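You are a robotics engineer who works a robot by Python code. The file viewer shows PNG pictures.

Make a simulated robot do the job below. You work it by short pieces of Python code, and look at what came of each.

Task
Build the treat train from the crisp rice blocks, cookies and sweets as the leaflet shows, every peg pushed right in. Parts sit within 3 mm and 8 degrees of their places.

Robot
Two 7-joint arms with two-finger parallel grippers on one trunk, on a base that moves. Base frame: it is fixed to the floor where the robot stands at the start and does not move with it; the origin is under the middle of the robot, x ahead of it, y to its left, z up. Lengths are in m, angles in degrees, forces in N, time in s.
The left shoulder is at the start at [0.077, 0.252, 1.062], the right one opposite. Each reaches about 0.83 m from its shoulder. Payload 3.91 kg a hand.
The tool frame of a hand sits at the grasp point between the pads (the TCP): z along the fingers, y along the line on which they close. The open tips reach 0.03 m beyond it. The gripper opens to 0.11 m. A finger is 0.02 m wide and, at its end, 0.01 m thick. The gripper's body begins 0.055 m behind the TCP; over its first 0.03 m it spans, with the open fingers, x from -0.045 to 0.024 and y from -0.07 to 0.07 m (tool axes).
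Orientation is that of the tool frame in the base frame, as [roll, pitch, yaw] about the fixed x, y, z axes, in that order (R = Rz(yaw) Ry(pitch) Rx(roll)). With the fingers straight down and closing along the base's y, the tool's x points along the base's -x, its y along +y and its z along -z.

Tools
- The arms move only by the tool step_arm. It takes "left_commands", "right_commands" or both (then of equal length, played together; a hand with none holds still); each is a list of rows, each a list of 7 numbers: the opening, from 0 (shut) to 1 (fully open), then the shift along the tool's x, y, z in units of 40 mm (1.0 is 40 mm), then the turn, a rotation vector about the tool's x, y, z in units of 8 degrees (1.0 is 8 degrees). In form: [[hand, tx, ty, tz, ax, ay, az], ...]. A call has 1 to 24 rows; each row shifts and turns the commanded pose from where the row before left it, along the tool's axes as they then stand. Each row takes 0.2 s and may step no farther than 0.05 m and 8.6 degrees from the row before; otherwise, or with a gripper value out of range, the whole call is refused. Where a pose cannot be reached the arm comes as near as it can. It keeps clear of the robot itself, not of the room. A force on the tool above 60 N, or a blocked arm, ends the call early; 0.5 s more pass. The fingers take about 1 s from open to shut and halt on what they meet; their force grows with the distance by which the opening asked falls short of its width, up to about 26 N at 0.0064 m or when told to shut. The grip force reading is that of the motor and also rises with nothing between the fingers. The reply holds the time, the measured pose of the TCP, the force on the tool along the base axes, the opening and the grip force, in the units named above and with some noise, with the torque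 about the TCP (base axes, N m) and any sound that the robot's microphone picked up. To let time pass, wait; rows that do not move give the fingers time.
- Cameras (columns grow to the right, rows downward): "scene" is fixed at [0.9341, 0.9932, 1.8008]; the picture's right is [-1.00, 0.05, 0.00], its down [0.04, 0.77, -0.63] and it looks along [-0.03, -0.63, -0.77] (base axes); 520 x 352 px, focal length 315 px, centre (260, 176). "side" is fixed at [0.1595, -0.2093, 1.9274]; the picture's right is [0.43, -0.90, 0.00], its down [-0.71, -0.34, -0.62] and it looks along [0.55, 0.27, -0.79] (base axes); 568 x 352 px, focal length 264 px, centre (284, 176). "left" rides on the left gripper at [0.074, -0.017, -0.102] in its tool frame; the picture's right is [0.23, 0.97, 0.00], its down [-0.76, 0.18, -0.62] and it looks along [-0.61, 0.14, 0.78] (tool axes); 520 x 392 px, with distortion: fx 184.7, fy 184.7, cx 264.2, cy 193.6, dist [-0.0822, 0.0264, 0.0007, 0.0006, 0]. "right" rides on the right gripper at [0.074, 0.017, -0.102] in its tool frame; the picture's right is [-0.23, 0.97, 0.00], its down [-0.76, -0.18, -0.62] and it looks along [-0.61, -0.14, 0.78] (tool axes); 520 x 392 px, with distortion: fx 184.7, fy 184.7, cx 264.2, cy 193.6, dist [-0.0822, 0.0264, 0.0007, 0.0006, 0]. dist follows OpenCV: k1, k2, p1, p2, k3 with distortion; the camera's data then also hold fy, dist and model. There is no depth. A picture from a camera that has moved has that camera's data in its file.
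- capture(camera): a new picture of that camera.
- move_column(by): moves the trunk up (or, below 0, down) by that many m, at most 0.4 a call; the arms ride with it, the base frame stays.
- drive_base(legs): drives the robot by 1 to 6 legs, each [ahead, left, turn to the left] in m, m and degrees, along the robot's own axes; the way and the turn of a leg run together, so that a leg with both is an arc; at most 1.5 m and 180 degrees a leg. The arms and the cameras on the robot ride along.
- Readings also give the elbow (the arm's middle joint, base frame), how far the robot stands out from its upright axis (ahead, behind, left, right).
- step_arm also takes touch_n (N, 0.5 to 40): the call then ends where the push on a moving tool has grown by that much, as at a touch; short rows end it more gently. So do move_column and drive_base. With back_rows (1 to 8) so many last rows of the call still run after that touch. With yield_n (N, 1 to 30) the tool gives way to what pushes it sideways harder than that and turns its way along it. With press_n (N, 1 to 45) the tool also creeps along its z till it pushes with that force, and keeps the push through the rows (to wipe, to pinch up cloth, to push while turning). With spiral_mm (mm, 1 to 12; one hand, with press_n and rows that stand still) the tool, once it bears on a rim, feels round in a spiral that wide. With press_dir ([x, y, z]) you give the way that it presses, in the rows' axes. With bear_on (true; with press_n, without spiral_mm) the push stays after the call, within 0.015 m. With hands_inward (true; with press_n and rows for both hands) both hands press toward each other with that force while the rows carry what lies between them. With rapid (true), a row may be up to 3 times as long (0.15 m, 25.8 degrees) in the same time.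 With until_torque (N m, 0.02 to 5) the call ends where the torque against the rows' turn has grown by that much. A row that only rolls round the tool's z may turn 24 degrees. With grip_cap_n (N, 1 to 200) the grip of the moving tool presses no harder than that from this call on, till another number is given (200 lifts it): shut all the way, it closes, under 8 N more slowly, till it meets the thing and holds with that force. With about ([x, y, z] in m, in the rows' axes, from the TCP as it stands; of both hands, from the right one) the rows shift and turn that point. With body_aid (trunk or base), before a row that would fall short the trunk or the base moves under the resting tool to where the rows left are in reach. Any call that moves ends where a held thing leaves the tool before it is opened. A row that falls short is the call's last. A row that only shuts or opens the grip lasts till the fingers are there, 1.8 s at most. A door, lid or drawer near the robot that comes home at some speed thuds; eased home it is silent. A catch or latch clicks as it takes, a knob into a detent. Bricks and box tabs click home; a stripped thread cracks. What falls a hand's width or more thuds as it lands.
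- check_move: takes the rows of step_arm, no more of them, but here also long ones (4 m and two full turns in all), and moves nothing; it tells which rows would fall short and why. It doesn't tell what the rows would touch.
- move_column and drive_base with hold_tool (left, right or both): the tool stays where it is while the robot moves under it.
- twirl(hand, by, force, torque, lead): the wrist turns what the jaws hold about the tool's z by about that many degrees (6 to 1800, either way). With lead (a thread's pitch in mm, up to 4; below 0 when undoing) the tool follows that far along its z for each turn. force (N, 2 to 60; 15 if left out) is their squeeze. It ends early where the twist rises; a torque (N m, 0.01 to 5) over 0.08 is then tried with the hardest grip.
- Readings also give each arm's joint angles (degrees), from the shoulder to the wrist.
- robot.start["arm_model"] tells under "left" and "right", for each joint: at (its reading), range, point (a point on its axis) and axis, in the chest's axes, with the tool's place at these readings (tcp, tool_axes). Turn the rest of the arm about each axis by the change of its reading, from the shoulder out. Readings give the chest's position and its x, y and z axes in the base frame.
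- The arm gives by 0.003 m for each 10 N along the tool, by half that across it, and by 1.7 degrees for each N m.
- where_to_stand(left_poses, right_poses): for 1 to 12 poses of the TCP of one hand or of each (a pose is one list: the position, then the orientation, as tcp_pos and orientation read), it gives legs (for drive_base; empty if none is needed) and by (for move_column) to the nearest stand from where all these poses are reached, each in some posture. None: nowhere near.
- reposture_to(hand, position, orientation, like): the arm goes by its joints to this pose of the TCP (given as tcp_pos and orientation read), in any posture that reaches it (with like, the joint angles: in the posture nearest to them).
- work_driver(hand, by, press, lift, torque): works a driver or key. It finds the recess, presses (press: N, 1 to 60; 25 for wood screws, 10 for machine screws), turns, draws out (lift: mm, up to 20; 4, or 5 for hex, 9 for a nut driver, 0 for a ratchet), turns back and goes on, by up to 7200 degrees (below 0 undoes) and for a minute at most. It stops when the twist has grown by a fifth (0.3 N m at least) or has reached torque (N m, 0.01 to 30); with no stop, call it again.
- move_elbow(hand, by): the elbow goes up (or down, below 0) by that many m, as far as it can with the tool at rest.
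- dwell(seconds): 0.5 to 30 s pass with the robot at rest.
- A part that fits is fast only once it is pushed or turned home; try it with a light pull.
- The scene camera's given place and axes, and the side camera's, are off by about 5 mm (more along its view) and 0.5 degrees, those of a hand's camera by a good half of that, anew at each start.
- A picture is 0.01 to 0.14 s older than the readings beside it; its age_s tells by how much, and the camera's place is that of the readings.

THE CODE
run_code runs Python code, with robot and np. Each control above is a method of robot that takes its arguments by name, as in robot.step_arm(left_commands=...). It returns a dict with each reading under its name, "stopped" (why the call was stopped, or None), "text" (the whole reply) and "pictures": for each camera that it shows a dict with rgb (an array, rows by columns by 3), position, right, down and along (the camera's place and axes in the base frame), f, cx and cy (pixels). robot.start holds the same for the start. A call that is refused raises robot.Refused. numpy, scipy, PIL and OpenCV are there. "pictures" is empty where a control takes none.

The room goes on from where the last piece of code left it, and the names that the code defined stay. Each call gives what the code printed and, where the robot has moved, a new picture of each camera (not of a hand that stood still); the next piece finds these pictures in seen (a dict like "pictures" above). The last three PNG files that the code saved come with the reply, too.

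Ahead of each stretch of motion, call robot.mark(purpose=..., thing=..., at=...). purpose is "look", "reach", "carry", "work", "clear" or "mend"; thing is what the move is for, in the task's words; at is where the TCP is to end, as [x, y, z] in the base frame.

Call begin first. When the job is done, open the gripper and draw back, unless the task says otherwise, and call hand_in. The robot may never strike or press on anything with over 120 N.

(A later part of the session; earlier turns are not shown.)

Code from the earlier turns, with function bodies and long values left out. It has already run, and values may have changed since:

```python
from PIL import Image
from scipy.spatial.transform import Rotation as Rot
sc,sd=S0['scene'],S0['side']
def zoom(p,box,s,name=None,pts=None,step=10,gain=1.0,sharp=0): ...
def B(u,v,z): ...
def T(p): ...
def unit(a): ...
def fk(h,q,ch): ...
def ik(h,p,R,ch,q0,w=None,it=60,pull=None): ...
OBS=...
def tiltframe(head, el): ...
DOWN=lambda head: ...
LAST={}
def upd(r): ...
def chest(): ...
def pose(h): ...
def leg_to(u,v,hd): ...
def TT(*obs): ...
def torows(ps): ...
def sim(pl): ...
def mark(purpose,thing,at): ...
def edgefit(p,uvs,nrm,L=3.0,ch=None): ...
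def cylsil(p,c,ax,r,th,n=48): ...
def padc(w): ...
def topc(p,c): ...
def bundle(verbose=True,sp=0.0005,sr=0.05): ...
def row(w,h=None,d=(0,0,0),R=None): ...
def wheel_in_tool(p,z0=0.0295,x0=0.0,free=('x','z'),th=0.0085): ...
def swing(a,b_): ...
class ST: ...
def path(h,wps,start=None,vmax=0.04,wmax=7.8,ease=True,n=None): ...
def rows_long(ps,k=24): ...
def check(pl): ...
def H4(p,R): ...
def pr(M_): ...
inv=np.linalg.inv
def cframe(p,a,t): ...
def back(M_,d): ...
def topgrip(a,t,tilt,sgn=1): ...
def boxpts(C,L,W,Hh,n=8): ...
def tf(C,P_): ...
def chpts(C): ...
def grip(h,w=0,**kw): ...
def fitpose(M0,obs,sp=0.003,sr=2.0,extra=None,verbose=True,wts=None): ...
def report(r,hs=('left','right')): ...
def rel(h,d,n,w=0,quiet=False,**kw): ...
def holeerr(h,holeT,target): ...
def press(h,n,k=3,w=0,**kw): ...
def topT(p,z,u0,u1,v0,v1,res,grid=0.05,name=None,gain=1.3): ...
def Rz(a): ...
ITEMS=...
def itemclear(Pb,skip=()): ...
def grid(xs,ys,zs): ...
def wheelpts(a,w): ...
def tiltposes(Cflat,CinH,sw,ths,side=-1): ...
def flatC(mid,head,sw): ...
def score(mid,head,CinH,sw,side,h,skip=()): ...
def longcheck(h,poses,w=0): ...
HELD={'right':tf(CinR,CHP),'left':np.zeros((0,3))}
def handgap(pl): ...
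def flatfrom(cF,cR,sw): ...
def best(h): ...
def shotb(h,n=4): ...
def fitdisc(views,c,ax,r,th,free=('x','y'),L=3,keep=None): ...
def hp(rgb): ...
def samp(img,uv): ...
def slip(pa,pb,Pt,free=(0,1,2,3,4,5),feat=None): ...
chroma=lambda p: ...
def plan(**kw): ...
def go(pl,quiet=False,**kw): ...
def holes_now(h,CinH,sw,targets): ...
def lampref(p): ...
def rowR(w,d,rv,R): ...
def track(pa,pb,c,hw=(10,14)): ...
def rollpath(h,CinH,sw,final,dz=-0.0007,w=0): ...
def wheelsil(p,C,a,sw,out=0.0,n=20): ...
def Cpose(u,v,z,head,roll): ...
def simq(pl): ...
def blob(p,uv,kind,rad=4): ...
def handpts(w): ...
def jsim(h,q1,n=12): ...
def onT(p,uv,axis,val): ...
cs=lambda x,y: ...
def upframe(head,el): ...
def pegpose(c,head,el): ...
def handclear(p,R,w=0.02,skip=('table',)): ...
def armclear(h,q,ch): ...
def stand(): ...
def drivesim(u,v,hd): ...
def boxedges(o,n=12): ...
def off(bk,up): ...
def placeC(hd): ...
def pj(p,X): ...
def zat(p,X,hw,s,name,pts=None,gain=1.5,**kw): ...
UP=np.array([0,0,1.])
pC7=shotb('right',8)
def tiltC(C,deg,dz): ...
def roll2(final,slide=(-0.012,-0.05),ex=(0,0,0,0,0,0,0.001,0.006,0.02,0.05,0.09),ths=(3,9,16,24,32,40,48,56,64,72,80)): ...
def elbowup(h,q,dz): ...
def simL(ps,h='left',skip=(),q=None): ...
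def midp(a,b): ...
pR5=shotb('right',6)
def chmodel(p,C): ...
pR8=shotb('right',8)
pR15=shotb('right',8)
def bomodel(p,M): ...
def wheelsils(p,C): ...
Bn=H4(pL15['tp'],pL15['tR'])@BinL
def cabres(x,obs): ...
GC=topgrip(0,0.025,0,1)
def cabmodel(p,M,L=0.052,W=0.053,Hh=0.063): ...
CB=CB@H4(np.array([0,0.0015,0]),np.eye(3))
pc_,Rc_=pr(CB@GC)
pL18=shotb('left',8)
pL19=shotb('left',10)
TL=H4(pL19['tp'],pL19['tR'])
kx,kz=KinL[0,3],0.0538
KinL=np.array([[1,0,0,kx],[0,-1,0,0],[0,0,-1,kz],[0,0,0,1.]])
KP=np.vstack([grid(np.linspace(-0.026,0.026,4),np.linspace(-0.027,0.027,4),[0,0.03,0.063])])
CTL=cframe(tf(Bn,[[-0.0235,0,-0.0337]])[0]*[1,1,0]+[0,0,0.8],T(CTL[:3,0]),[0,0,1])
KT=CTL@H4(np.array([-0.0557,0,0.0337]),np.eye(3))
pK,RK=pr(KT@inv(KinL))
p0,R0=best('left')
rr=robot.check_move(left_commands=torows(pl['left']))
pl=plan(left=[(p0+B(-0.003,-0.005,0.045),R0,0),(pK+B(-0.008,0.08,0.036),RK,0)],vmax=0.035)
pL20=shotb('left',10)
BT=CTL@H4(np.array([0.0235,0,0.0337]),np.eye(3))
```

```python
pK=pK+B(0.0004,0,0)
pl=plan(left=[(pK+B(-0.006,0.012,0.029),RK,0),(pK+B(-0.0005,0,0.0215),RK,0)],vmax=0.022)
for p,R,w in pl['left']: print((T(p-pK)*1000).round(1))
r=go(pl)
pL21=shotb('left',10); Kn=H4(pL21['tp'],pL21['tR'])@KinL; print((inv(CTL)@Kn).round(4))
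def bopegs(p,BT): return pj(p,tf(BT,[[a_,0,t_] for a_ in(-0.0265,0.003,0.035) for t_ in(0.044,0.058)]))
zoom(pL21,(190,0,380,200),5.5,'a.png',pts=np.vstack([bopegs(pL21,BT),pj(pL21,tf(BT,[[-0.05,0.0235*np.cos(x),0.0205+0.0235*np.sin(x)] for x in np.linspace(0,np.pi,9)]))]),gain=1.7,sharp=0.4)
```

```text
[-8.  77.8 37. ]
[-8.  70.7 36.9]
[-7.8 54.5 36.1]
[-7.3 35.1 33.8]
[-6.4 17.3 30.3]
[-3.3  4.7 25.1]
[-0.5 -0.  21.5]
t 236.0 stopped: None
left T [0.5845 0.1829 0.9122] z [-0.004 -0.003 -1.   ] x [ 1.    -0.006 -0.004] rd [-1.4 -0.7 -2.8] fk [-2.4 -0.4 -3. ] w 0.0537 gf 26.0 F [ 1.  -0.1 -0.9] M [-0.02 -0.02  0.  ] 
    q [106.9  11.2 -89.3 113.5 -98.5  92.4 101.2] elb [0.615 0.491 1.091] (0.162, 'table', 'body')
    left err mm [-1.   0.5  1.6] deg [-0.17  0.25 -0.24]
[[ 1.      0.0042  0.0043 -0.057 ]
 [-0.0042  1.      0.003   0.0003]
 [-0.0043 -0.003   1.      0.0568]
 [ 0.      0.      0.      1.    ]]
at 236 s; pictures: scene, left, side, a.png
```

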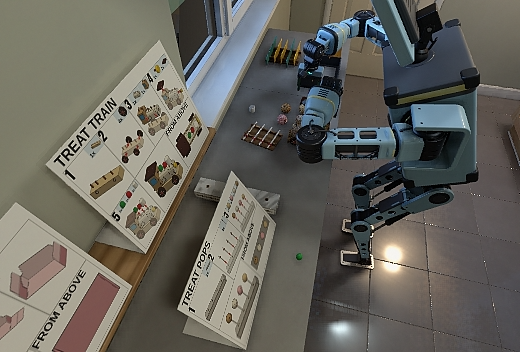

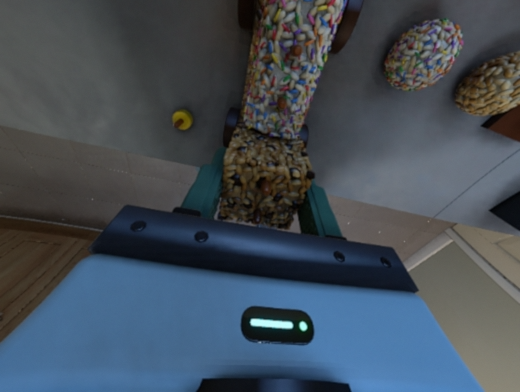

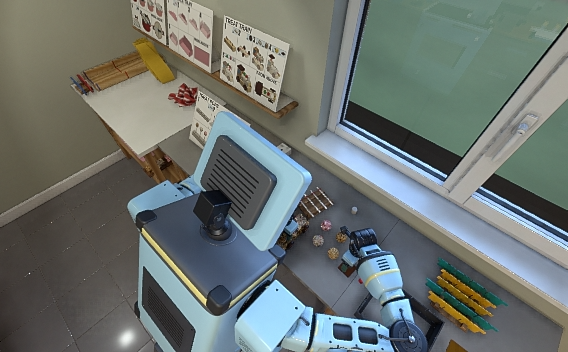

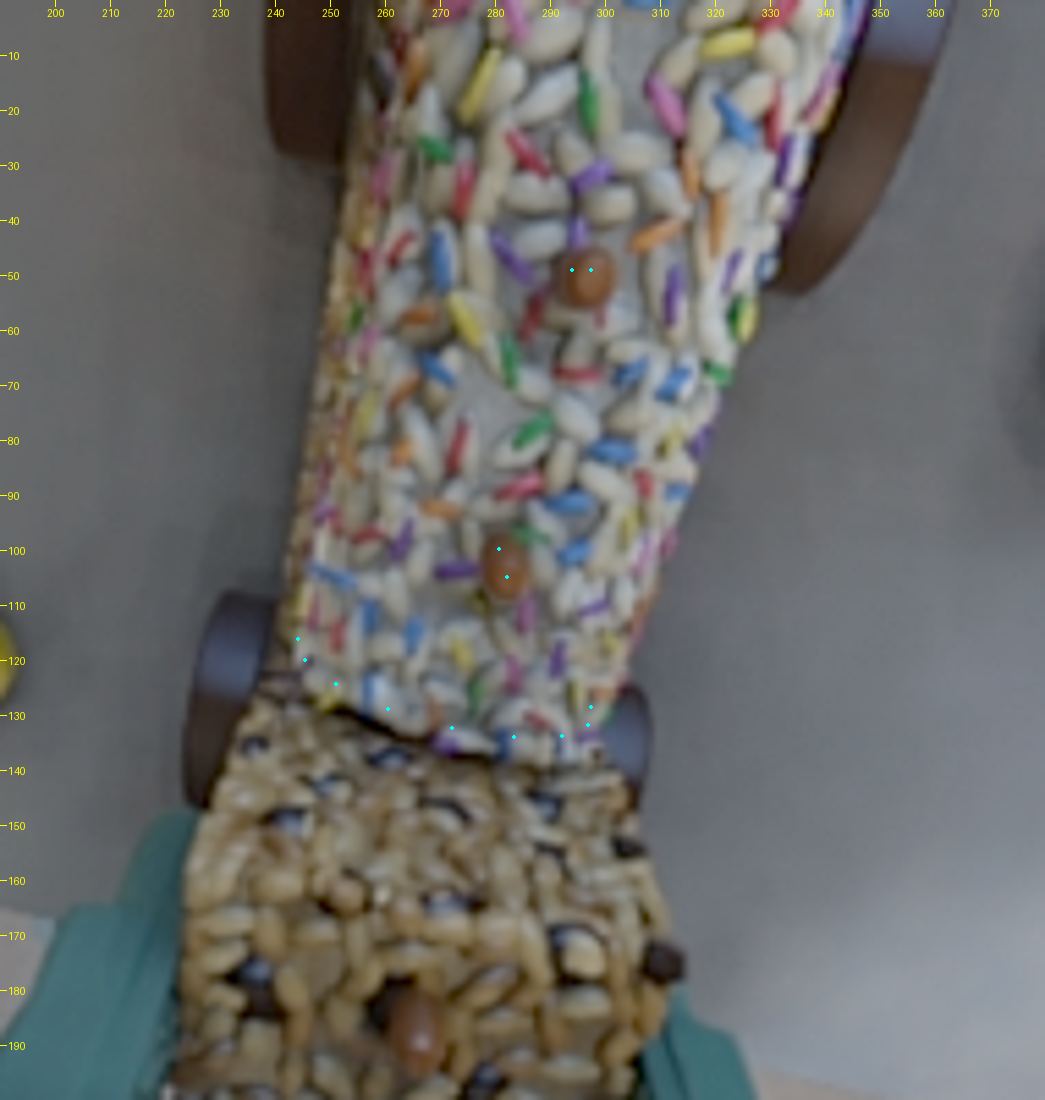

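```python
mark('work','cab block',pK)
p,R=pose('left')
rows=[row(0,d=B(0.0008,-0.0002,-0.003),R=R)]+[row(0,d=[0,0,-0.002],R=R)]*8
r=upd(robot.step_arm(left_commands=rows,touch_n=4)); report(r,['left'])
pL22=shotb('left',10); Kn=H4(pL22['tp'],pL22['tR'])@KinL; print((inv(CTL)@Kn).round(4))
zoom(pL22,(190,0,380,200),5.5,'a.png',pts=np.vstack([bopegs(pL22,BT)]),gain=1.7,sharp=0.4)
```

```text
t 238.2 stopped: None
left T [0.5852 0.183  0.8924] z [-0.003 -0.003 -1.   ] x [ 1.    -0.007 -0.003] rd [ 0.2  0.1 -2.3] fk [-1.2  0.  -2.4] w 0.0537 gf 26.5 F [ 1.2 -1.  -1.1] M [-0.03 -0.01  0.03] 
    q [ 105.2   11.4  -91.   112.7 -100.9   91.   100.5] elb [0.616 0.492 1.08 ] (0.143, 'table', 'body')
[[ 1.      0.0048  0.0034 -0.0554]
 [-0.0048  1.      0.0032  0.0007]
 [-0.0034 -0.0032  1.      0.0375]
 [ 0.      0.      0.      1.    ]]
at 238 s; pictures: scene, left, side, a.png
```

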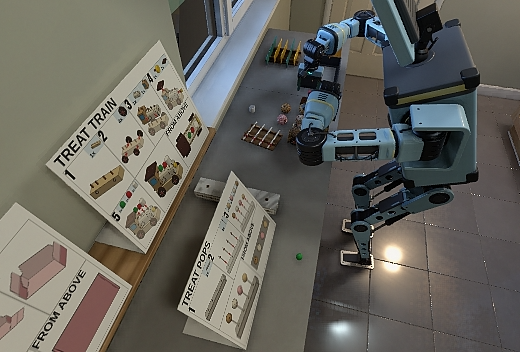

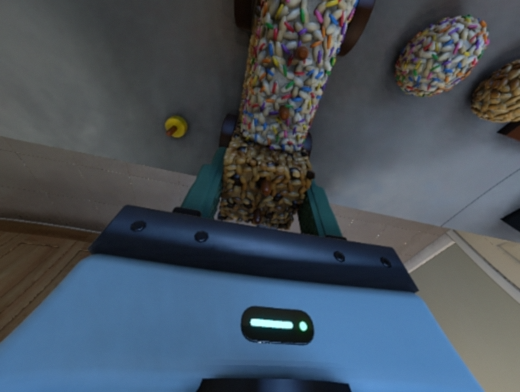

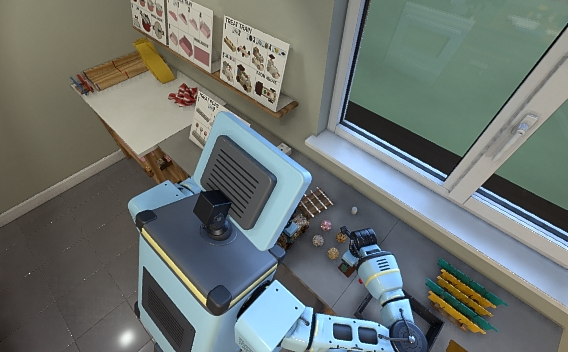

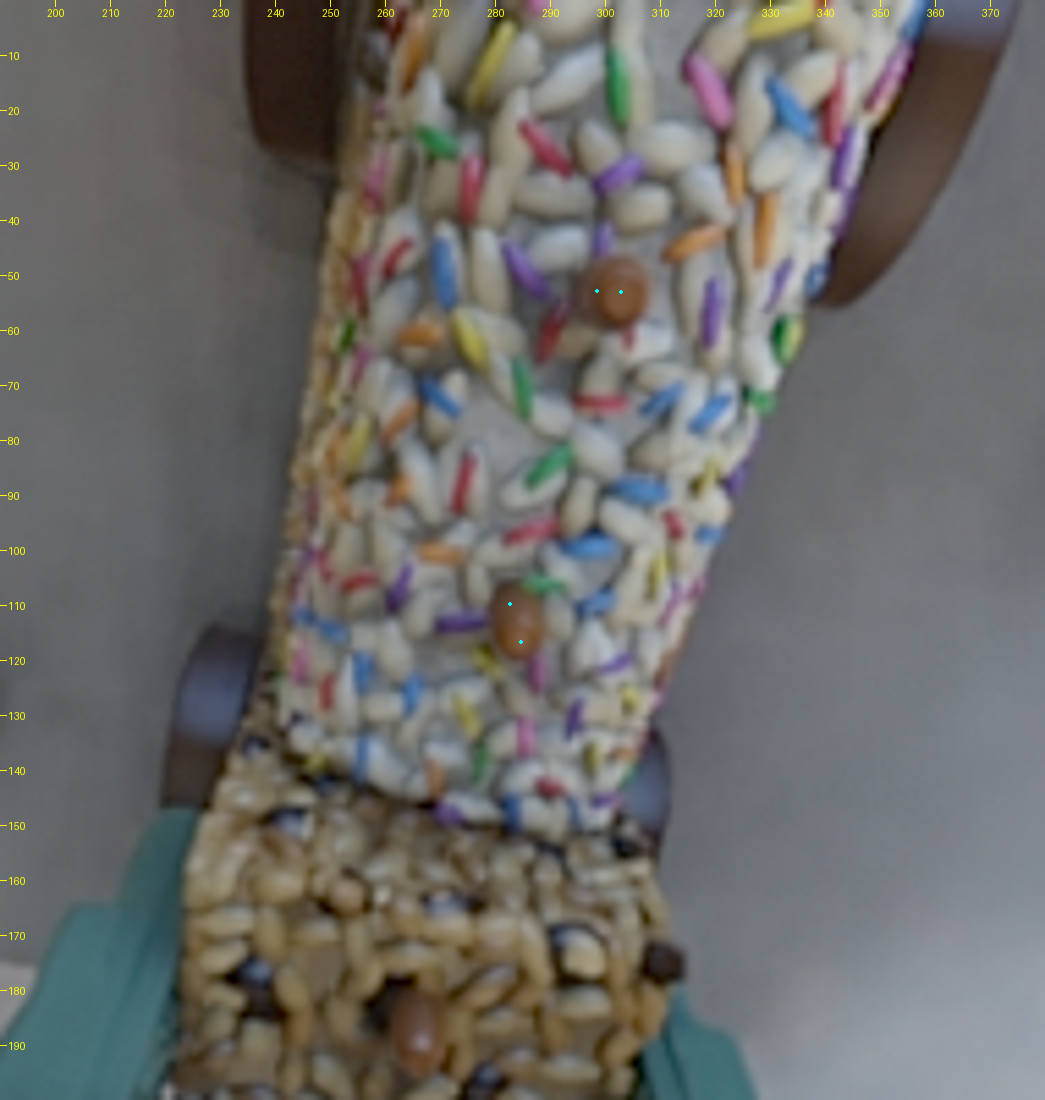

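```python
r=press('left',22,9)
pL23=shotb('left',10); Kn=H4(pL23['tp'],pL23['tR'])@KinL; print((inv(CTL)@Kn).round(4)); print([track(pL22,pL23,c_) for c_ in[(265,175),(260,205)]])
if r['left_ft_force'][2]>15:
    r=rel('left',[0,0,0.0078],2)
lp=B(0.579,0.277,0.81)
ims=[zat(p_,lp,22,13,None,gain=1.5,sharp=0.3) for p_ in(pC7,pR15,pL23,pR5)]
im=Image.new('RGB',(1160,1160))
for i,a_ in enumerate(ims): im.paste(a_,((i%2)*580,(i//2)*580))
im.save('a.png')
```

```text
t 240.2 stopped: None
left T [0.5842 0.1825 0.8892] z [ 0.001  0.002 -1.   ] x [ 1.    -0.006  0.001] rd [-0.4  0.1 -1.7] fk [ 0.5  0.2 -1.7] w 0.0536 gf 25.8 F [-2.2  2.8 22. ] M [ 0.27 -0.03  0.  ] 
    q [ 105.    11.1  -91.3  112.4 -101.4   91.   100.6] elb [0.613 0.489 1.078] (0.141, 'table', 'body')
[[ 1.      0.0041 -0.0011 -0.0558]
 [-0.0041  1.     -0.0019  0.0006]
 [ 0.0011  0.0019  1.      0.0347]
 [ 0.      0.      0.      1.    ]]
[array([0.14, 0.05]), array([0.13, 0.06])]
t 240.8 stopped: None
left T [0.5842 0.1822 0.8892] z [ 0.001  0.003 -1.   ] x [ 1.    -0.006  0.001] rd [-0.4  0.2 -1.7] fk [ 0.4  0.7 -2. ] w 0.0536 gf 25.9 F [0.4 1.2 3. ] M [-0.02 -0.03  0.  ] 
    q [ 105.    11.1  -91.3  112.5 -101.4   91.1  100.7] elb [0.616 0.488 1.079] (0.14, 'table', 'body')
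at 241 s; pictures: scene, left, side, a.png
```

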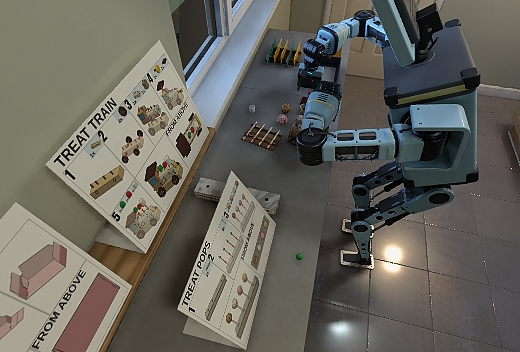

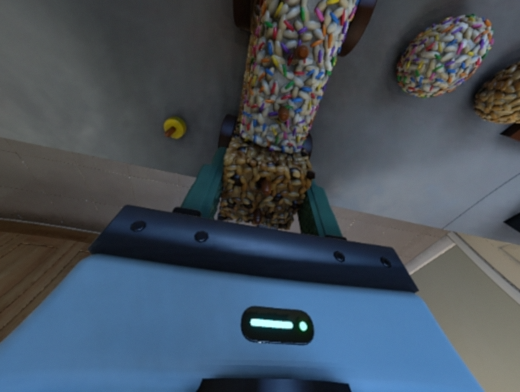

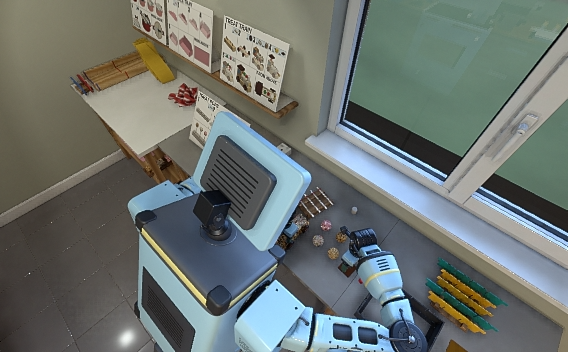

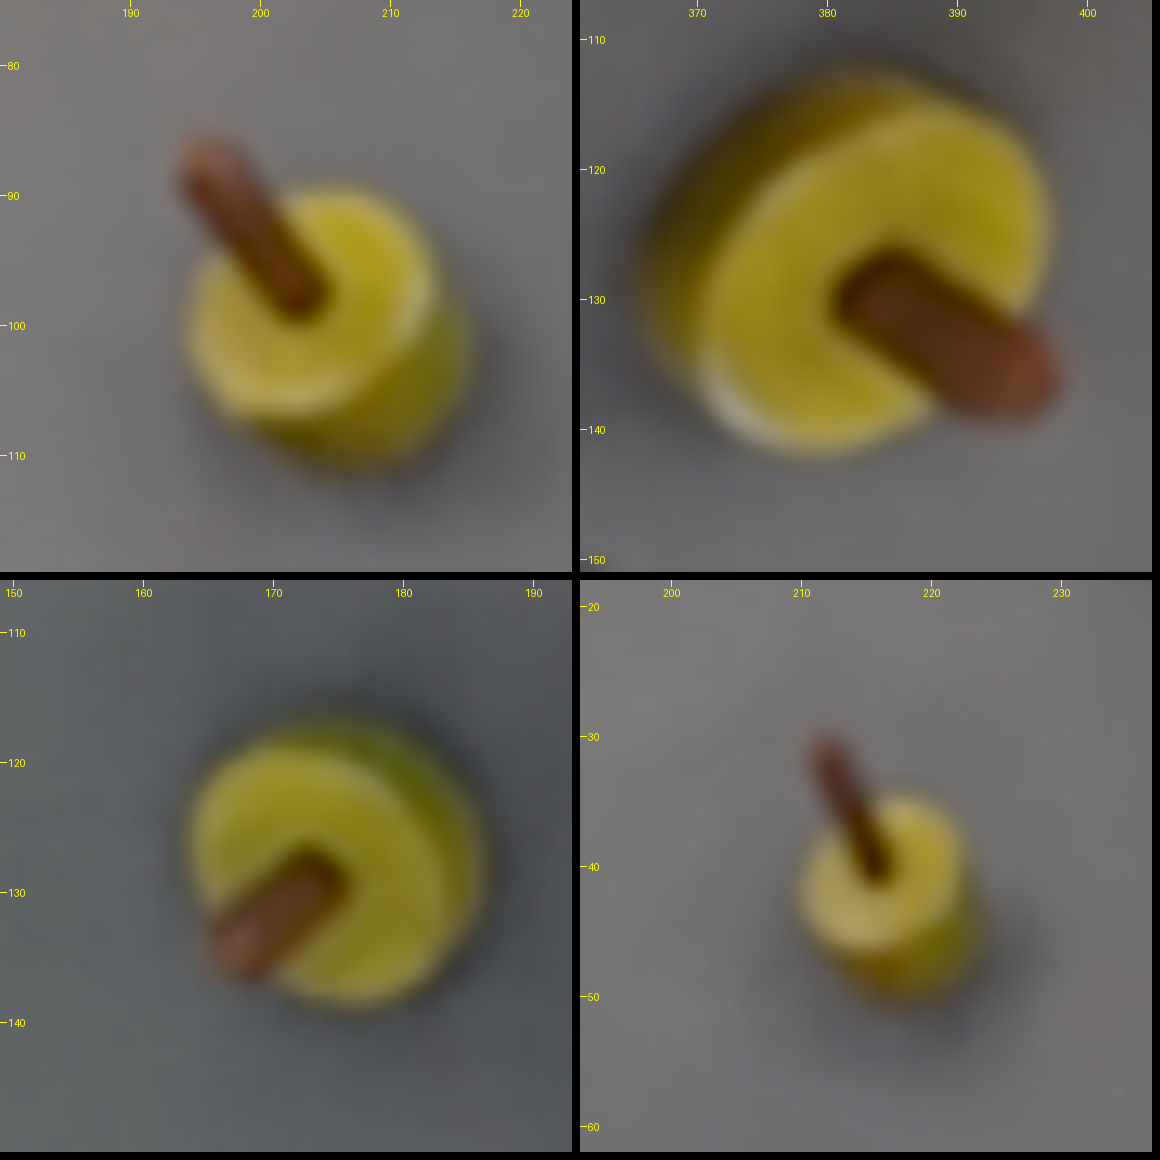

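```python
Xb,e=TT((pC7,(203,98)),(pR15,(384.5,129.5)),(pL23,(173.2,129)),(pR5,(216,40.3))); print(Xb,e)
Xt,e=TT((pC7,(196,88)),(pR15,(394,135.5)),(pL23,(168,134)),(pR5,(212,31.5))); print(Xt,e)
c_,r_,t_,e=fitdisc([pC7,pR15,pL23],B(Xb[0],Xb[1],0.8),UP,0.01,0.012,free=('x','y','r','th')); print(T(c_),r_,t_,e)
for p_ in(pC7,pR15,pL23): print(T(fitdisc([p_],B(Xb[0],Xb[1],0.8),UP,r_,t_)[0]))
print(onT(pR15,(0,125),2,0.8),onT(pR15,(260,55),2,0.8))
zoom(pR15,(200,0,520,160),4,'a.png',step=20)
zoom(sc,(140,70,190,120),20,'b.png',gain=1.0,sharp=0.5)
```

```text
[0.579  0.2765 0.81  ] [0.0004, 0.001, 0.0008, 0.0003]
[0.5789 0.2764 0.824 ] [0.0002, 0.0008, 0.0013, 0.0007]
[0.5789 0.2758 0.8   ] 0.009458957969136227 0.01055489559443951 0.36110547973158863
[0.5789 0.2759 0.8   ]
[0.579  0.2769 0.8   ]
[0.5788 0.2755 0.8   ]
[ 0.508  -0.0166  0.8   ] [0.514  0.1964 0.8   ]
at 241 s; pictures: a.png, b.png
```

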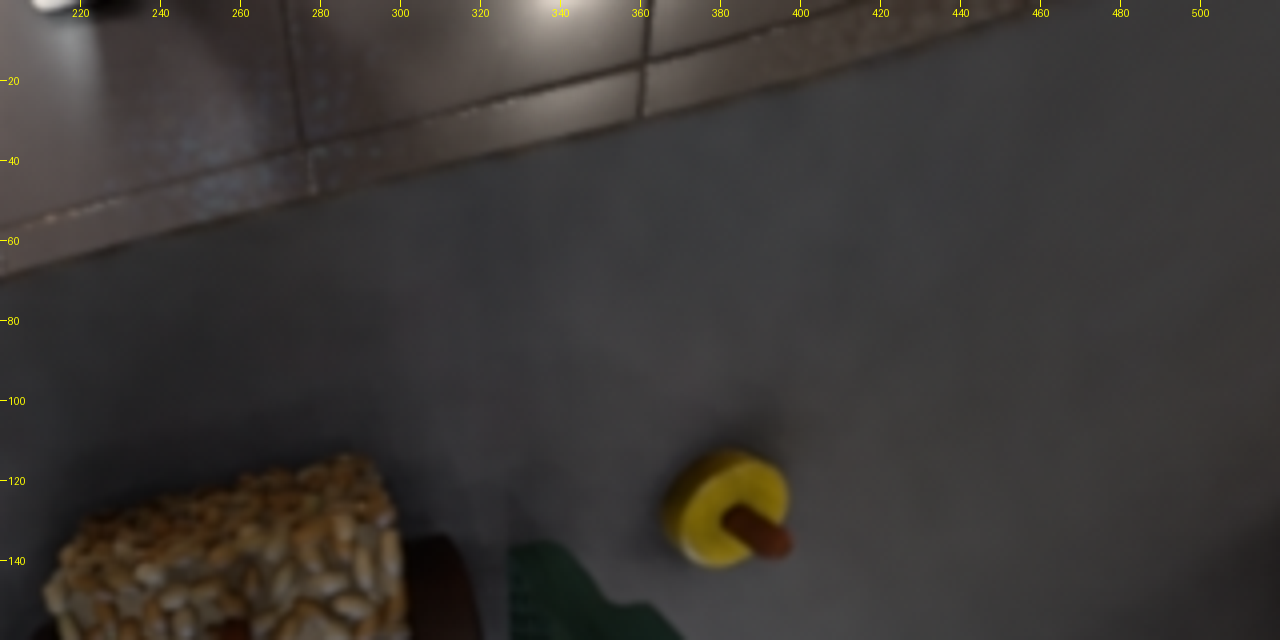

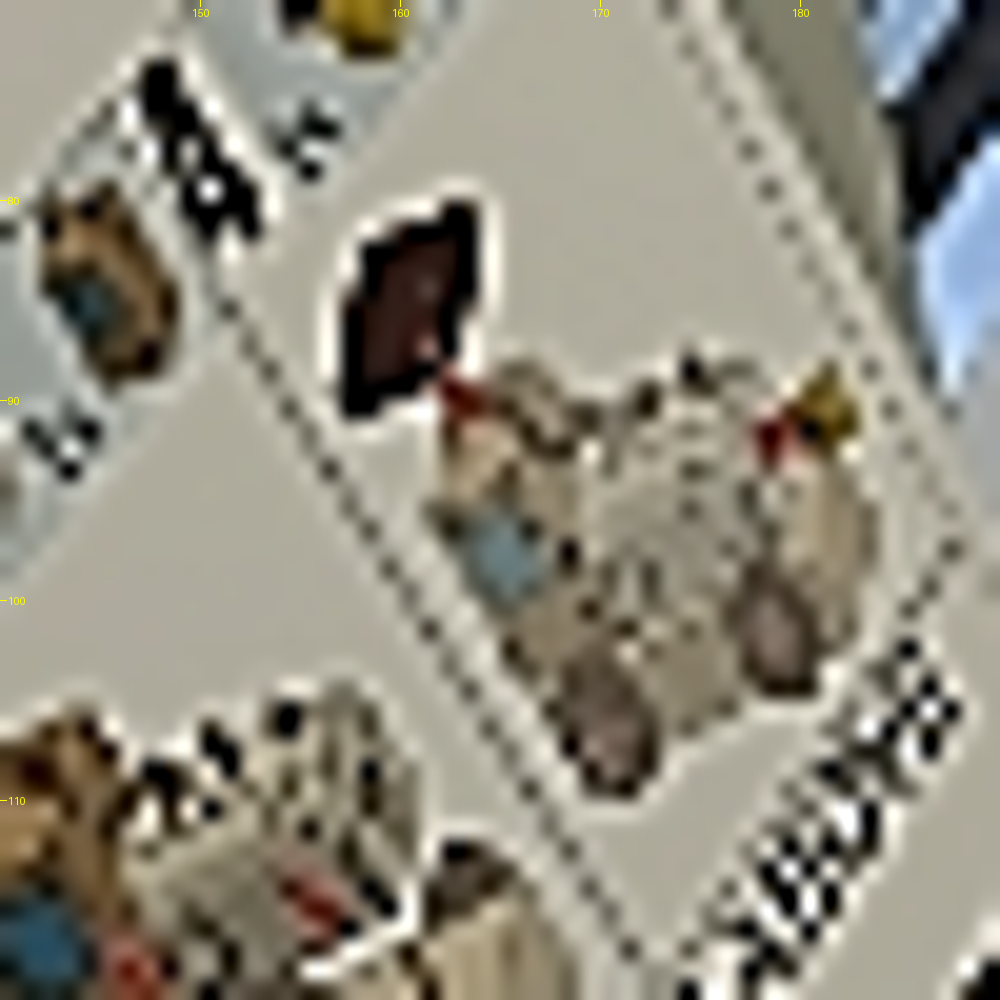

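```python
pRf2=shotb('right',10)
h1=blob(pRf2,(249,139),'dark',4); h2=blob(pRf2,(272,133),'dark',4); print(h1,h2)
H1,H2=onT(pRf2,h1,2,0.810),onT(pRf2,h2,2,0.810); print(H1,H2,np.linalg.norm(H2-H1),np.degrees(np.arctan2(*(H2-H1)[[1,0]])))
zoom(pRf2,(215,90,305,205),9,'a.png',gain=1.5,sharp=0.3)
LC=B(0.579,0.2763,0.8)
ITEMS['cabT']=(np.array([0.5826,0.1825,0.87]),np.array([0.027,0.028,0.038]),np.eye(3))
ITEMS['lamp']=(np.array([0.579,0.2763,0.805]),np.array([0.0095,0.0095,0.005]),np.eye(3)); ITEMS['lamppeg']=(np.array([0.579,0.2763,0.813]),np.array([0.003,0.003,0.0135]),np.eye(3))
for hd in(90,100,110,120): print(hd,itemclear(tf(H4(LC+[0,0,0.043],DOWN(hd)),np.vstack([handpts(0.02),grid([-0.045,0.024],np.linspace(-0.07,0.07,29),[-0.055])])),skip=('lamp','lamppeg')))
q=np.array(LAST['left_joint angles']); q,e=ik('left',LC+[0,0,0.12],DOWN(140),chest(),q); q,e=ik('left',LC+[0,0,0.043],DOWN(105),chest(),q); print(q.round(),e)
for hd,P,roll in[(-55,(0.72,0.33,0.93),0),(-55,(0.72,0.33,0.93),-45),(-55,(0.72,0.33,0.93),45),(-70,(0.70,0.32,0.93),0)]:
    Rg_=upframe(hd,0)@Rot.from_euler('z',roll,degrees=True).as_matrix(); pg_=B(*P)-0.033*Rg_[:,2]
    ps=path('left',[(LC+B(0.01,0.03,0.10),upframe(-75,80),0),(pg_,Rg_,0)],start=(LC+[0,0,0.043],DOWN(105))); q1=q.copy(); mc=(9,)
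    for p,R,w in ps[1:]:
        q1,e=ik('left',p,R,chest(),q1); mc=min(mc,armclear('left',q1,chest()))
    print(hd,roll,len(ps),q1.round(),round(e,4),T(fk('left',q1,chest())[2][3]).round(2),mc)
    qr=np.array([115,18,-74,105,-87,106,95.]); qr,e=ik('right',B(*P)+[0,0,0.015],DOWN(180+hd),chest(),qr); print('   R',qr.round(),e)
```

```text
[249.4257 139.0135] [273.6654 133.7243]
[ 0.6647 -0.0938  0.81  ] [ 0.6907 -0.0964  0.81  ] 0.02617874099431744 -5.877944786539615
90 (0.035, 'cabT')
100 (0.035, 'cabT')
110 (0.0298, 'cabT')
120 (0.0213, 'cabT')
[ 105.   27.  -99.  123. -107.   84.   22.] 1.748900509726653e-06
-55 0 15 [  52.   61.  -55.  119. -156.   -8.   30.] 0.0 [0.38 0.73 0.99] (0.072, 'table', 'wrist')
   R [110. -11. -82.  65. -99.  95. 130.] 1.0384288421259387e-05
-55 -45 18 [  56.   62.  -59.  119. -143.   -9.   63.] 0.0 [0.39 0.73 0.99] (0.077, 'table', 'fore')
   R [110. -11. -82.  65. -99.  95. 130.] 1.0384288421259387e-05
-55 45 16 [  50.   60.  -53.  119. -164.   -8.   -7.] 0.0 [0.38 0.73 0.98] (0.07, 'table', 'wrist')
   R [110. -11. -82.  65. -99.  95. 130.] 1.0384288421259387e-05
-70 0 15 [ 49.  57. -45. 113. -29.  27. -97.] 0.0 [0.38 0.72 0.96] (0.054, 'bar', 'wrist')
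   R [109.  -7. -82.  73. -99.  96. 150.] 3.787013651356244e-06
at 241 s; pictures: a.png
```

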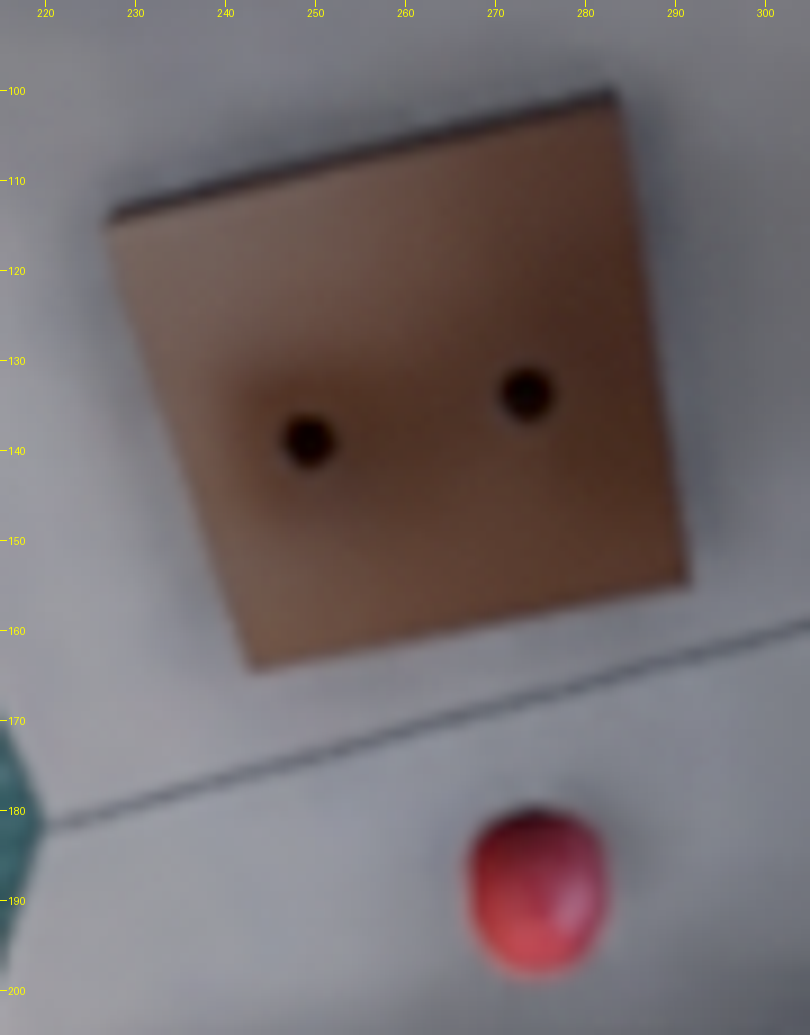

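```python
RC=(H1+H2)/2; ea=unit(H2-H1); ew=np.array([-ea[1],ea[0],0])
for uv in[(227,115.3),(283.3,102),(291.8,155),(243,164.7)]:
    X=onT(pRf2,uv,2,0.810); print(round((X-RC)@ea,4),round((X-RC)@ew,4))
print(TT((pRf2,h1),(pR8,(152.3,163))),TT((pRf2,h2),(pR8,(160.3,173.4))))
print(onT(pRf2,(255,106.3),2,0.8),onT(pRf2,(255,108.8),2,0.809))
for hd,el,P in[(-55,25,(0.72,0.32,0.92)),(-45,30,(0.72,0.32,0.92)),(-65,25,(0.70,0.32,0.92)),(-60,35,(0.70,0.32,0.91)),(-40,25,(0.74,0.33,0.92))]:
    Rg_=upframe(hd,el); pg_=B(*P)-0.033*Rg_[:,2]
    ps=path('left',[(LC+B(0.01,0.03,0.10),upframe(-75,80),0),(pg_,Rg_,0)],start=(LC+[0,0,0.043],DOWN(105))); q1=q.copy(); mc=(9,)
    for p,R,w in ps[1:]:
        q1,e=ik('left',p,R,chest(),q1); mc=min(mc,armclear('left',q1,chest()))
    print(hd,el,len(ps),q1.round(),round(e,4),T(fk('left',q1,chest())[2][3]).round(2),mc)
    Rt_=tiltframe(180+hd,90-el); qr=np.array([115,18,-74,105,-87,106,95.]); qr,e=ik('right',B(*P)-0.012*Rt_[:,2],Rt_,chest(),qr); print('   R',qr.round(),round(e,4),T(fk('right',qr,chest())[2][3]).round(2),(Rt_[:,0]@Rg_[:,2]).round(3))
```

```text
Traceback (most recent call last):
  File "code151", line 4, in <module>
    X=onT(pRf2,uv,2,0.810); print(round((X-RC)@ea,4),round((X-RC)@ew,4))
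  File "code81", line 3, in onT
    o,d=ray(p,uv); o,d=T(o),T(d); return o+d*(val-o[axis])/d[axis]
        ~~~^^^^^^
  File "code3", line 9, in ray
    d=RC(p).T@np.array([n[0],n[1],1.]); return np.array(p['position'],float),d/np.linalg.norm(d)
      ~~^^^
TypeError: 'numpy.ndarray' object is not callable
at 241 s; pictures: none, as the robot has not moved
```

```python
def RC(p): return np.array([p['right'],p['down'],p['along']],float)
print(onT(pRf2,h1,2,0.810),H1)
ROC=(H1+H2)/2; ea=unit(H2-H1); ew=np.array([-ea[1],ea[0],0])
for uv in[(227,115.3),(283.3,102),(291.8,155),(243,164.7)]:
    X=onT(pRf2,uv,2,0.810); print(round((X-ROC)@ea,4),round((X-ROC)@ew,4))
print(TT((pRf2,h1),(pR8,(152.3,163))),TT((pRf2,h2),(pR8,(160.3,173.4))))
print(onT(pRf2,(255,106.3),2,0.8),onT(pRf2,(255,108.8),2,0.809))
for hd,el,P in[(-55,25,(0.72,0.32,0.92)),(-45,30,(0.72,0.32,0.92)),(-65,25,(0.70,0.32,0.92)),(-60,35,(0.70,0.32,0.91)),(-40,25,(0.74,0.33,0.92))]:
    Rg_=upframe(hd,el); pg_=B(*P)-0.033*Rg_[:,2]
    ps=path('left',[(LC+B(0.01,0.03,0.10),upframe(-75,80),0),(pg_,Rg_,0)],start=(LC+[0,0,0.043],DOWN(105))); q1=q.copy(); mc=(9,)
    for p,R,w in ps[1:]:
        q1,e=ik('left',p,R,chest(),q1); mc=min(mc,armclear('left',q1,chest()))
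    print(hd,el,len(ps),q1.round(),round(e,4),T(fk('left',q1,chest())[2][3]).round(2),mc)
    Rt_=tiltframe(180+hd,90-el); qr=np.array([115,18,-74,105,-87,106,95.]); qr,e=ik('right',B(*P)-0.012*Rt_[:,2],Rt_,chest(),qr); print('   R',qr.round(),round(e,4),T(fk('right',qr,chest())[2][3]).round(2),(Rt_[:,0]@Rg_[:,2]).round(3))
```

```text
[ 0.6647 -0.0938  0.81  ] [ 0.6647 -0.0938  0.81  ]
-0.0282 0.0288
0.0279 0.0287
0.0284 -0.0286
-0.0285 -0.0284
(array([ 0.6642, -0.094 ,  0.8112]), [0.0009, 0.0009]) (array([ 0.6901, -0.0967,  0.811 ]), [0.0009, 0.0009])
[ 0.6805 -0.0666  0.8   ] [ 0.6807 -0.067   0.809 ]
-55 25 12 [  87.   64.  -82.  126. -131.   19.   22.] 0.0 [0.44 0.74 1.06] (0.128, 'bar', 'wrist')
   R [101.  -1. -74.  68. -89.  86. 121.] 0.0 [ 0.62 -0.02  1.07] 1.0
-45 30 12 [  87.   62.  -80.  132. -149.   35.   45.] 0.0 [0.45 0.73 1.06] (0.141, 'table', 'wrist')
   R [101.  -3. -73.  60. -83.  89. 107.] 0.0 [ 0.61 -0.    1.07] 1.0
-65 25 12 [ 91.  66. -85. 124. -88.  17. -23.] 0.0 [0.43 0.75 1.07] (0.123, 'bar', 'wrist')
   R [100.   3. -74.  79. -92.  82. 137.] 0.0 [ 0.62 -0.04  1.06] 1.0
-60 35 11 [  93.   64.  -85.  127. -113.   29.    8.] 0.0 [0.45 0.74 1.08] (0.141, 'table', 'wrist')
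   R [ 95.   5. -71.  76. -86.  79. 126.] 0.0 [ 0.61 -0.05  1.03] 1.0
-40 25 13 [  82.   61.  -78.  130. -162.   34.   55.] 0.0 [0.44 0.73 1.04] (0.139, 'bar', 'wrist')
   R [105. -10. -74.  48. -85.  92.  97.] 0.0 [0.61 0.04 1.09] 1.0
at 241 s; pictures: none, as the robot has not moved
```

```python
HELD['left']=np.zeros((0,3))
KT=Kn.copy(); KT[2,3]=0.8337
mark('clear','cab block',pK+[0,0,0.06])
r=grip('left',0.072)
pL24=shotb('left',8); print([track(pL23,pL24,c_) for c_ in[(265,175),(260,205)]])
p0,R0=best('left')
pRo=B(0.6776,-0.0951,0.8335); RRo=DOWN(-95.9)
pl=plan(left=[(p0+[0,0,0.06],R0,0.072),(B(0.582,0.255,0.945),DOWN(135),0.04),(LC+B(0,0.002,0.08),DOWN(103),0.024)],right=[(pRo,RRo,0.078)],vmax=0.035)
for p,R,w in pl['left']: print(T(p).round(3),round(w,3),itemclear(tf(H4(p,R),np.vstack([handpts(w),grid([-0.045,0.024],np.linspace(-0.07,0.07,29),[-0.055])]))))
g=handgap(pl); simq({'left':pl['left']})
```

```text
t 241.4 stopped: None
left T [0.5839 0.183  0.8869] z [ 0.001  0.003 -1.   ] x [ 1.    -0.003  0.001] rd [ 0.5 -0.7 -1.5] fk [ 2.1 -0.1 -1. ] w 0.0716 gf 0.2 F [-0.9 -0.8 -0.3] M [-0.02  0.01  0.01] 
    q [ 104.8   11.1  -91.4  112.4 -101.7   91.   100.7] elb [0.618 0.491 1.076] (0.139, 'table', 'body')
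[array([-0.22,  2.26]), array([-0.1 ,  2.35])]
[0.585 0.183 0.886] 0.072 (0.0034, 'train')
[0.585 0.183 0.9  ] 0.072 (0.0093, 'cabT')
[0.585 0.183 0.933] 0.072 (0.0093, 'cabT')
[0.585 0.183 0.946] 0.04 (0.0084, 'cabT')
[0.585 0.19  0.946] 0.04 (0.0083, 'cabT')
[0.584 0.202 0.946] 0.04 (0.0082, 'cabT')
[0.584 0.218 0.946] 0.04 (0.008, 'cabT')
[0.583 0.234 0.946] 0.04 (0.0077, 'cabT')
[0.582 0.248 0.945] 0.04 (0.0096, 'cabT')
[0.582 0.257 0.945] 0.024 (0.0236, 'cabT')
[0.581 0.264 0.937] 0.024 (0.0311, 'cabT')
[0.581 0.27  0.922] 0.024 (0.0367, 'cabT')
[0.58  0.274 0.903] 0.024 (0.041, 'train')
[0.579 0.277 0.887] 0.024 (0.0325, 'lamppeg')
[0.579 0.278 0.88 ] 0.024 (0.026, 'lamppeg')
hand gap 0.119 items (0.0034, 'train')
   [ 106.   11.  -90.  113. -100.   92.  101.] 0.0 [0.62 0.49 1.08] (0.153, 'table', 'body')
   [110.  11. -86. 114. -94.  95. 100.] 0.0 [0.62 0.49 1.11] (0.199, 'leaflet', 'elbow')
   [110.  14. -86. 117. -94.  95.  85.] 0.0 [0.62 0.51 1.11] (0.19, 'leaflet', 'elbow')
   [110.  20. -86. 121. -94.  95.  69.] 0.0 [0.61 0.54 1.11] (0.181, 'leaflet', 'elbow')
   [110.  24. -86. 124. -93.  94.  53.] 0.0 [0.6  0.56 1.11] (0.179, 'leaflet', 'elbow')
   [109.  27. -88. 126. -97.  92.  37.] 0.0 [0.6  0.58 1.1 ] (0.175, 'table', 'body')
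   [ 106.   28.  -92.  126. -102.   89.   23.] 0.0 [0.59 0.59 1.09] (0.14, 'table', 'body')
   [ 105.   28.  -93.  126. -103.   89.   20.] 0.0 [0.59 0.59 1.08] (0.133, 'table', 'body')
at 241 s; pictures: scene, left, side
```

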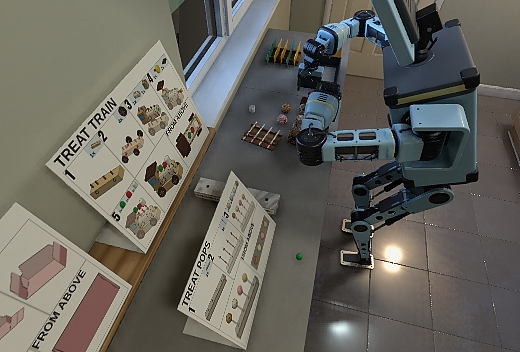

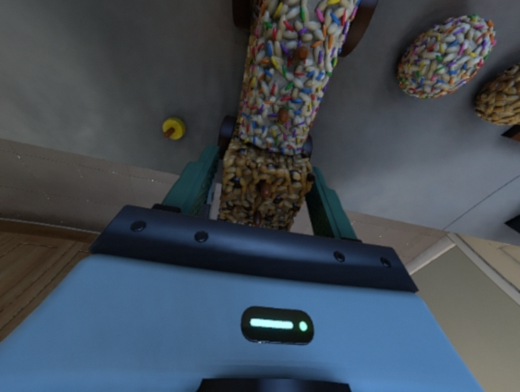

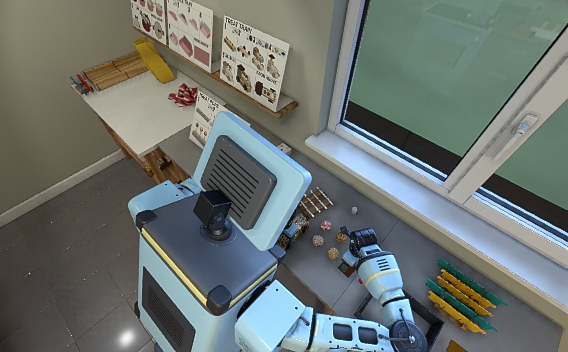

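```python
pl=plan(left=[(p0+[0,0,0.068],R0,0.072),(B(0.582,0.255,0.95),DOWN(135),0.05),(LC+B(0,0.001,0.075),DOWN(103),0.024)],right=[(pRo,RRo,0.078)],vmax=0.035)
rr=robot.check_move(left_commands=torows(pl['left']),right_commands=torows(pl['right'])); print(rr['text'])
mark('reach','lamp and roof',LC+[0,0,0.043])
r=go(pl)
pL25=shotb('left',10); pRf3=shotb('right',10)
c_,_,_,e=fitdisc([pL25],LC,UP,0.0094,0.010); print(T(c_),e)
zat(pL25,LC+[0,0,0.01],30,14,'a.png',pts=np.vstack([cylsil(pL25,c_,UP,0.0094,0.01)[0],pj(pL25,[c_+[0,0,z] for z in(0.01,0.024)])]))
RO=cframe(B(ROC[0],ROC[1],0.8),ea,[0,0,1])
def roofmodel(p,M,th=0.0098): return pj(p,tf(M,[[a_,w_,th] for a_ in(-0.0285,0.0285) for w_ in np.linspace(-0.0285,0.0285,5)]+[[a_,0.0285,t_] for a_ in np.linspace(-0.0285,0.0285,5) for t_ in(0,th)]+[[a_,0,th] for a_ in(-0.0131,0.0131)]))
zoom(pRf3,(190,100,340,220),7,'b.png',pts=roofmodel(pRf3,RO),gain=1.5)
```

```text
every row is in reach
t 244.8 stopped: None
left T [0.5791 0.2775 0.875 ] z [-0.002 -0.004 -1.   ] x [ 0.222 -0.975  0.003] rd [-0.6 -0.3 -1.7] fk [-0.3 -0.6 -1.4] w 0.0237 gf 0.0 F [ 1.2 -0.9  1.1] M [-0.03  0.03  0.02] 
    q [ 104.3   28.2  -93.2  125.4 -103.5   88.8   20. ] elb [0.591 0.588 1.078] (0.126, 'table', 'body')
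right T [ 0.678  -0.0961  0.8335] z [-0.001  0.003 -1.   ] x [0.102 0.995 0.003] rd [-2.1  0.6  0.4] fk [0.  1.  0.3] w 0.0779 gf 0.0 F [ 0.2  0.1 -0.2] M [0.02 0.01 0.  ] 
    q [  99.7   60.1  -90.6  112.9 -103.5   79.5  -29.6] elb [ 0.481 -0.321  1.085] (0.087, 'table', 'body')
    left err mm [-0.2 -0.1 -0.6] deg [-0.23  0.12 -0.15]
    right err mm [-0.3 -0.5  0.7] deg [0.17 0.04 0.05]
[0.5792 0.2755 0.8   ] 0.48865020680860916
at 245 s; pictures: scene, right, left, side, a.png, b.png
```

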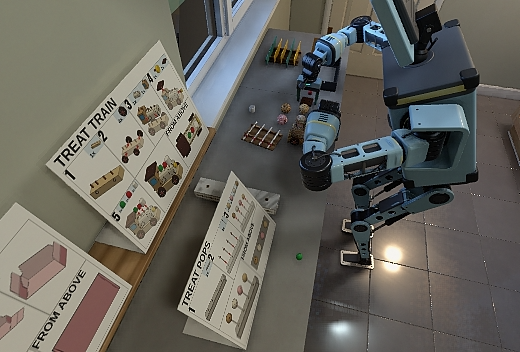

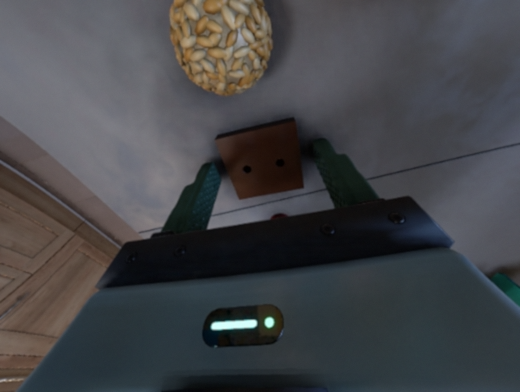

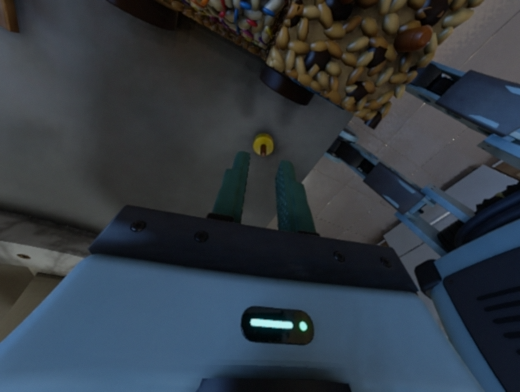

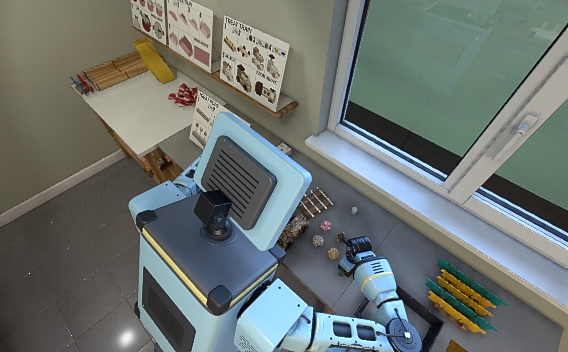

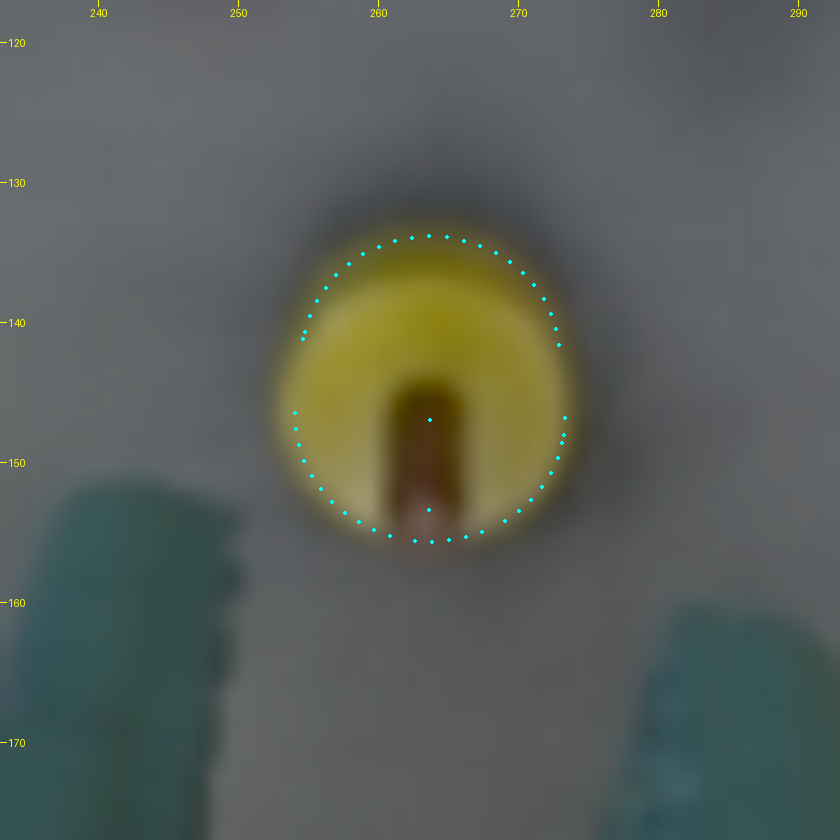

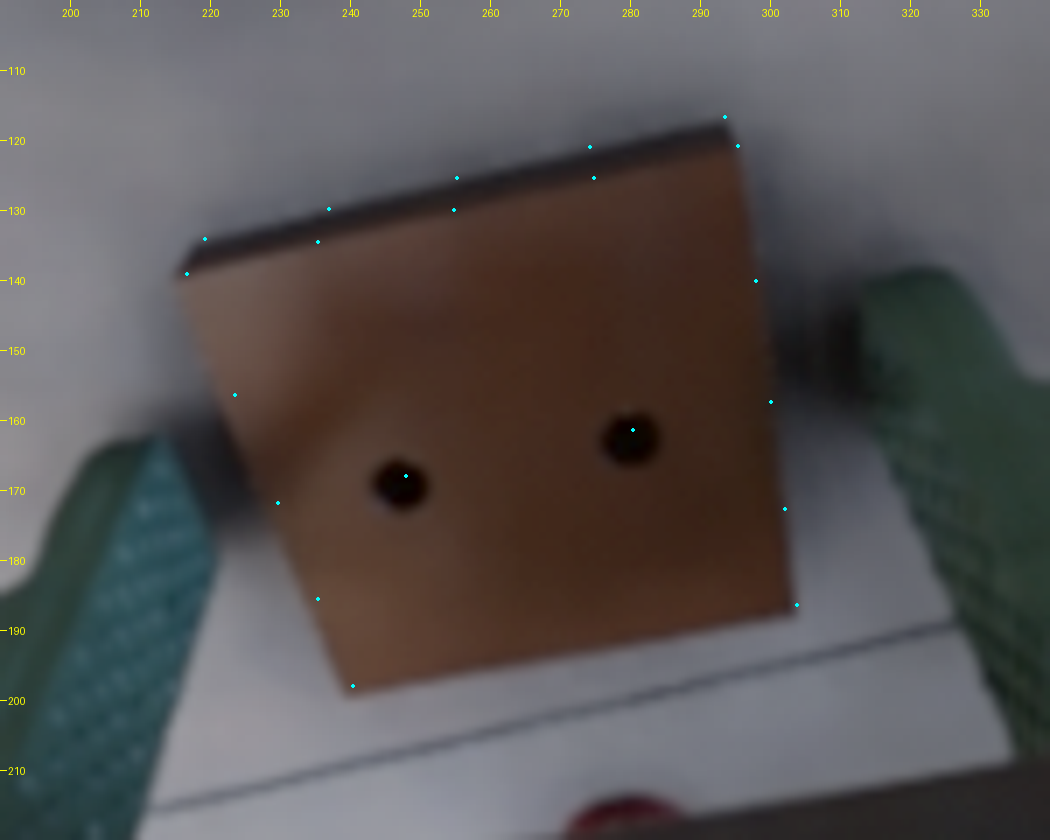

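```python
LC=B(0.5793,0.2758,0.8)
pr0,Rr0=best('right')
pl=plan(left=[(LC+[0,0,0.0437],DOWN(103),0.024)],right=[(pr0+[0,0,-0.0026],Rr0,0.070)],vmax=0.015)
r=go(pl)
pL26=shotb('left',10)
zat(pL26,LC+[0,0,0.01],30,14,'a.png',pts=np.vstack([cylsil(pL26,LC,UP,0.01,0.01)[0],pj(pL26,[LC+[0,0,z] for z in(0.01,0.024)])]))
print(tf(inv(H4(pL26['tp'],pL26['tR'])),[LC+[0,0,0.01]]))
```

```text
t 246.0 stopped: None
left T [0.5783 0.2753 0.8427] z [-0.003 -0.003 -1.   ] x [ 0.222 -0.975  0.002] rd [ 0.8 -0.5 -0.1] fk [ 1.4 -0.2  0.7] w 0.0237 gf 0.1 F [0.8 0.  0. ] M [-0.01  0.03 -0.02] 
    q [ 101.3   27.7  -95.7  123.4 -108.    86.8   19.3] elb [0.586 0.583 1.057] (0.096, 'table', 'body')
right T [ 0.6766 -0.0972  0.8317] z [-0.001  0.002 -1.   ] x [0.099 0.995 0.002] rd [ 0.9  1.3 -0.1] fk [1.6 2.  0.1] w 0.0701 gf 0.1 F [-0.6 -0.6 -0.2] M [-0.01  0.01 -0.01] 
    q [  99.5   60.   -90.7  112.7 -103.7   79.3  -29.6] elb [ 0.479 -0.319  1.088] (0.085, 'table', 'body')
    left err mm [-0.3 -0.7 -0.4] deg [-0.17  0.17 -0.15]
    right err mm [ 0.1 -0.5  0.5] deg [-0.03  0.    0.14]
[[-0.0007 -0.0005  0.0333]]
at 246 s; pictures: scene, right, left, side, a.png
```

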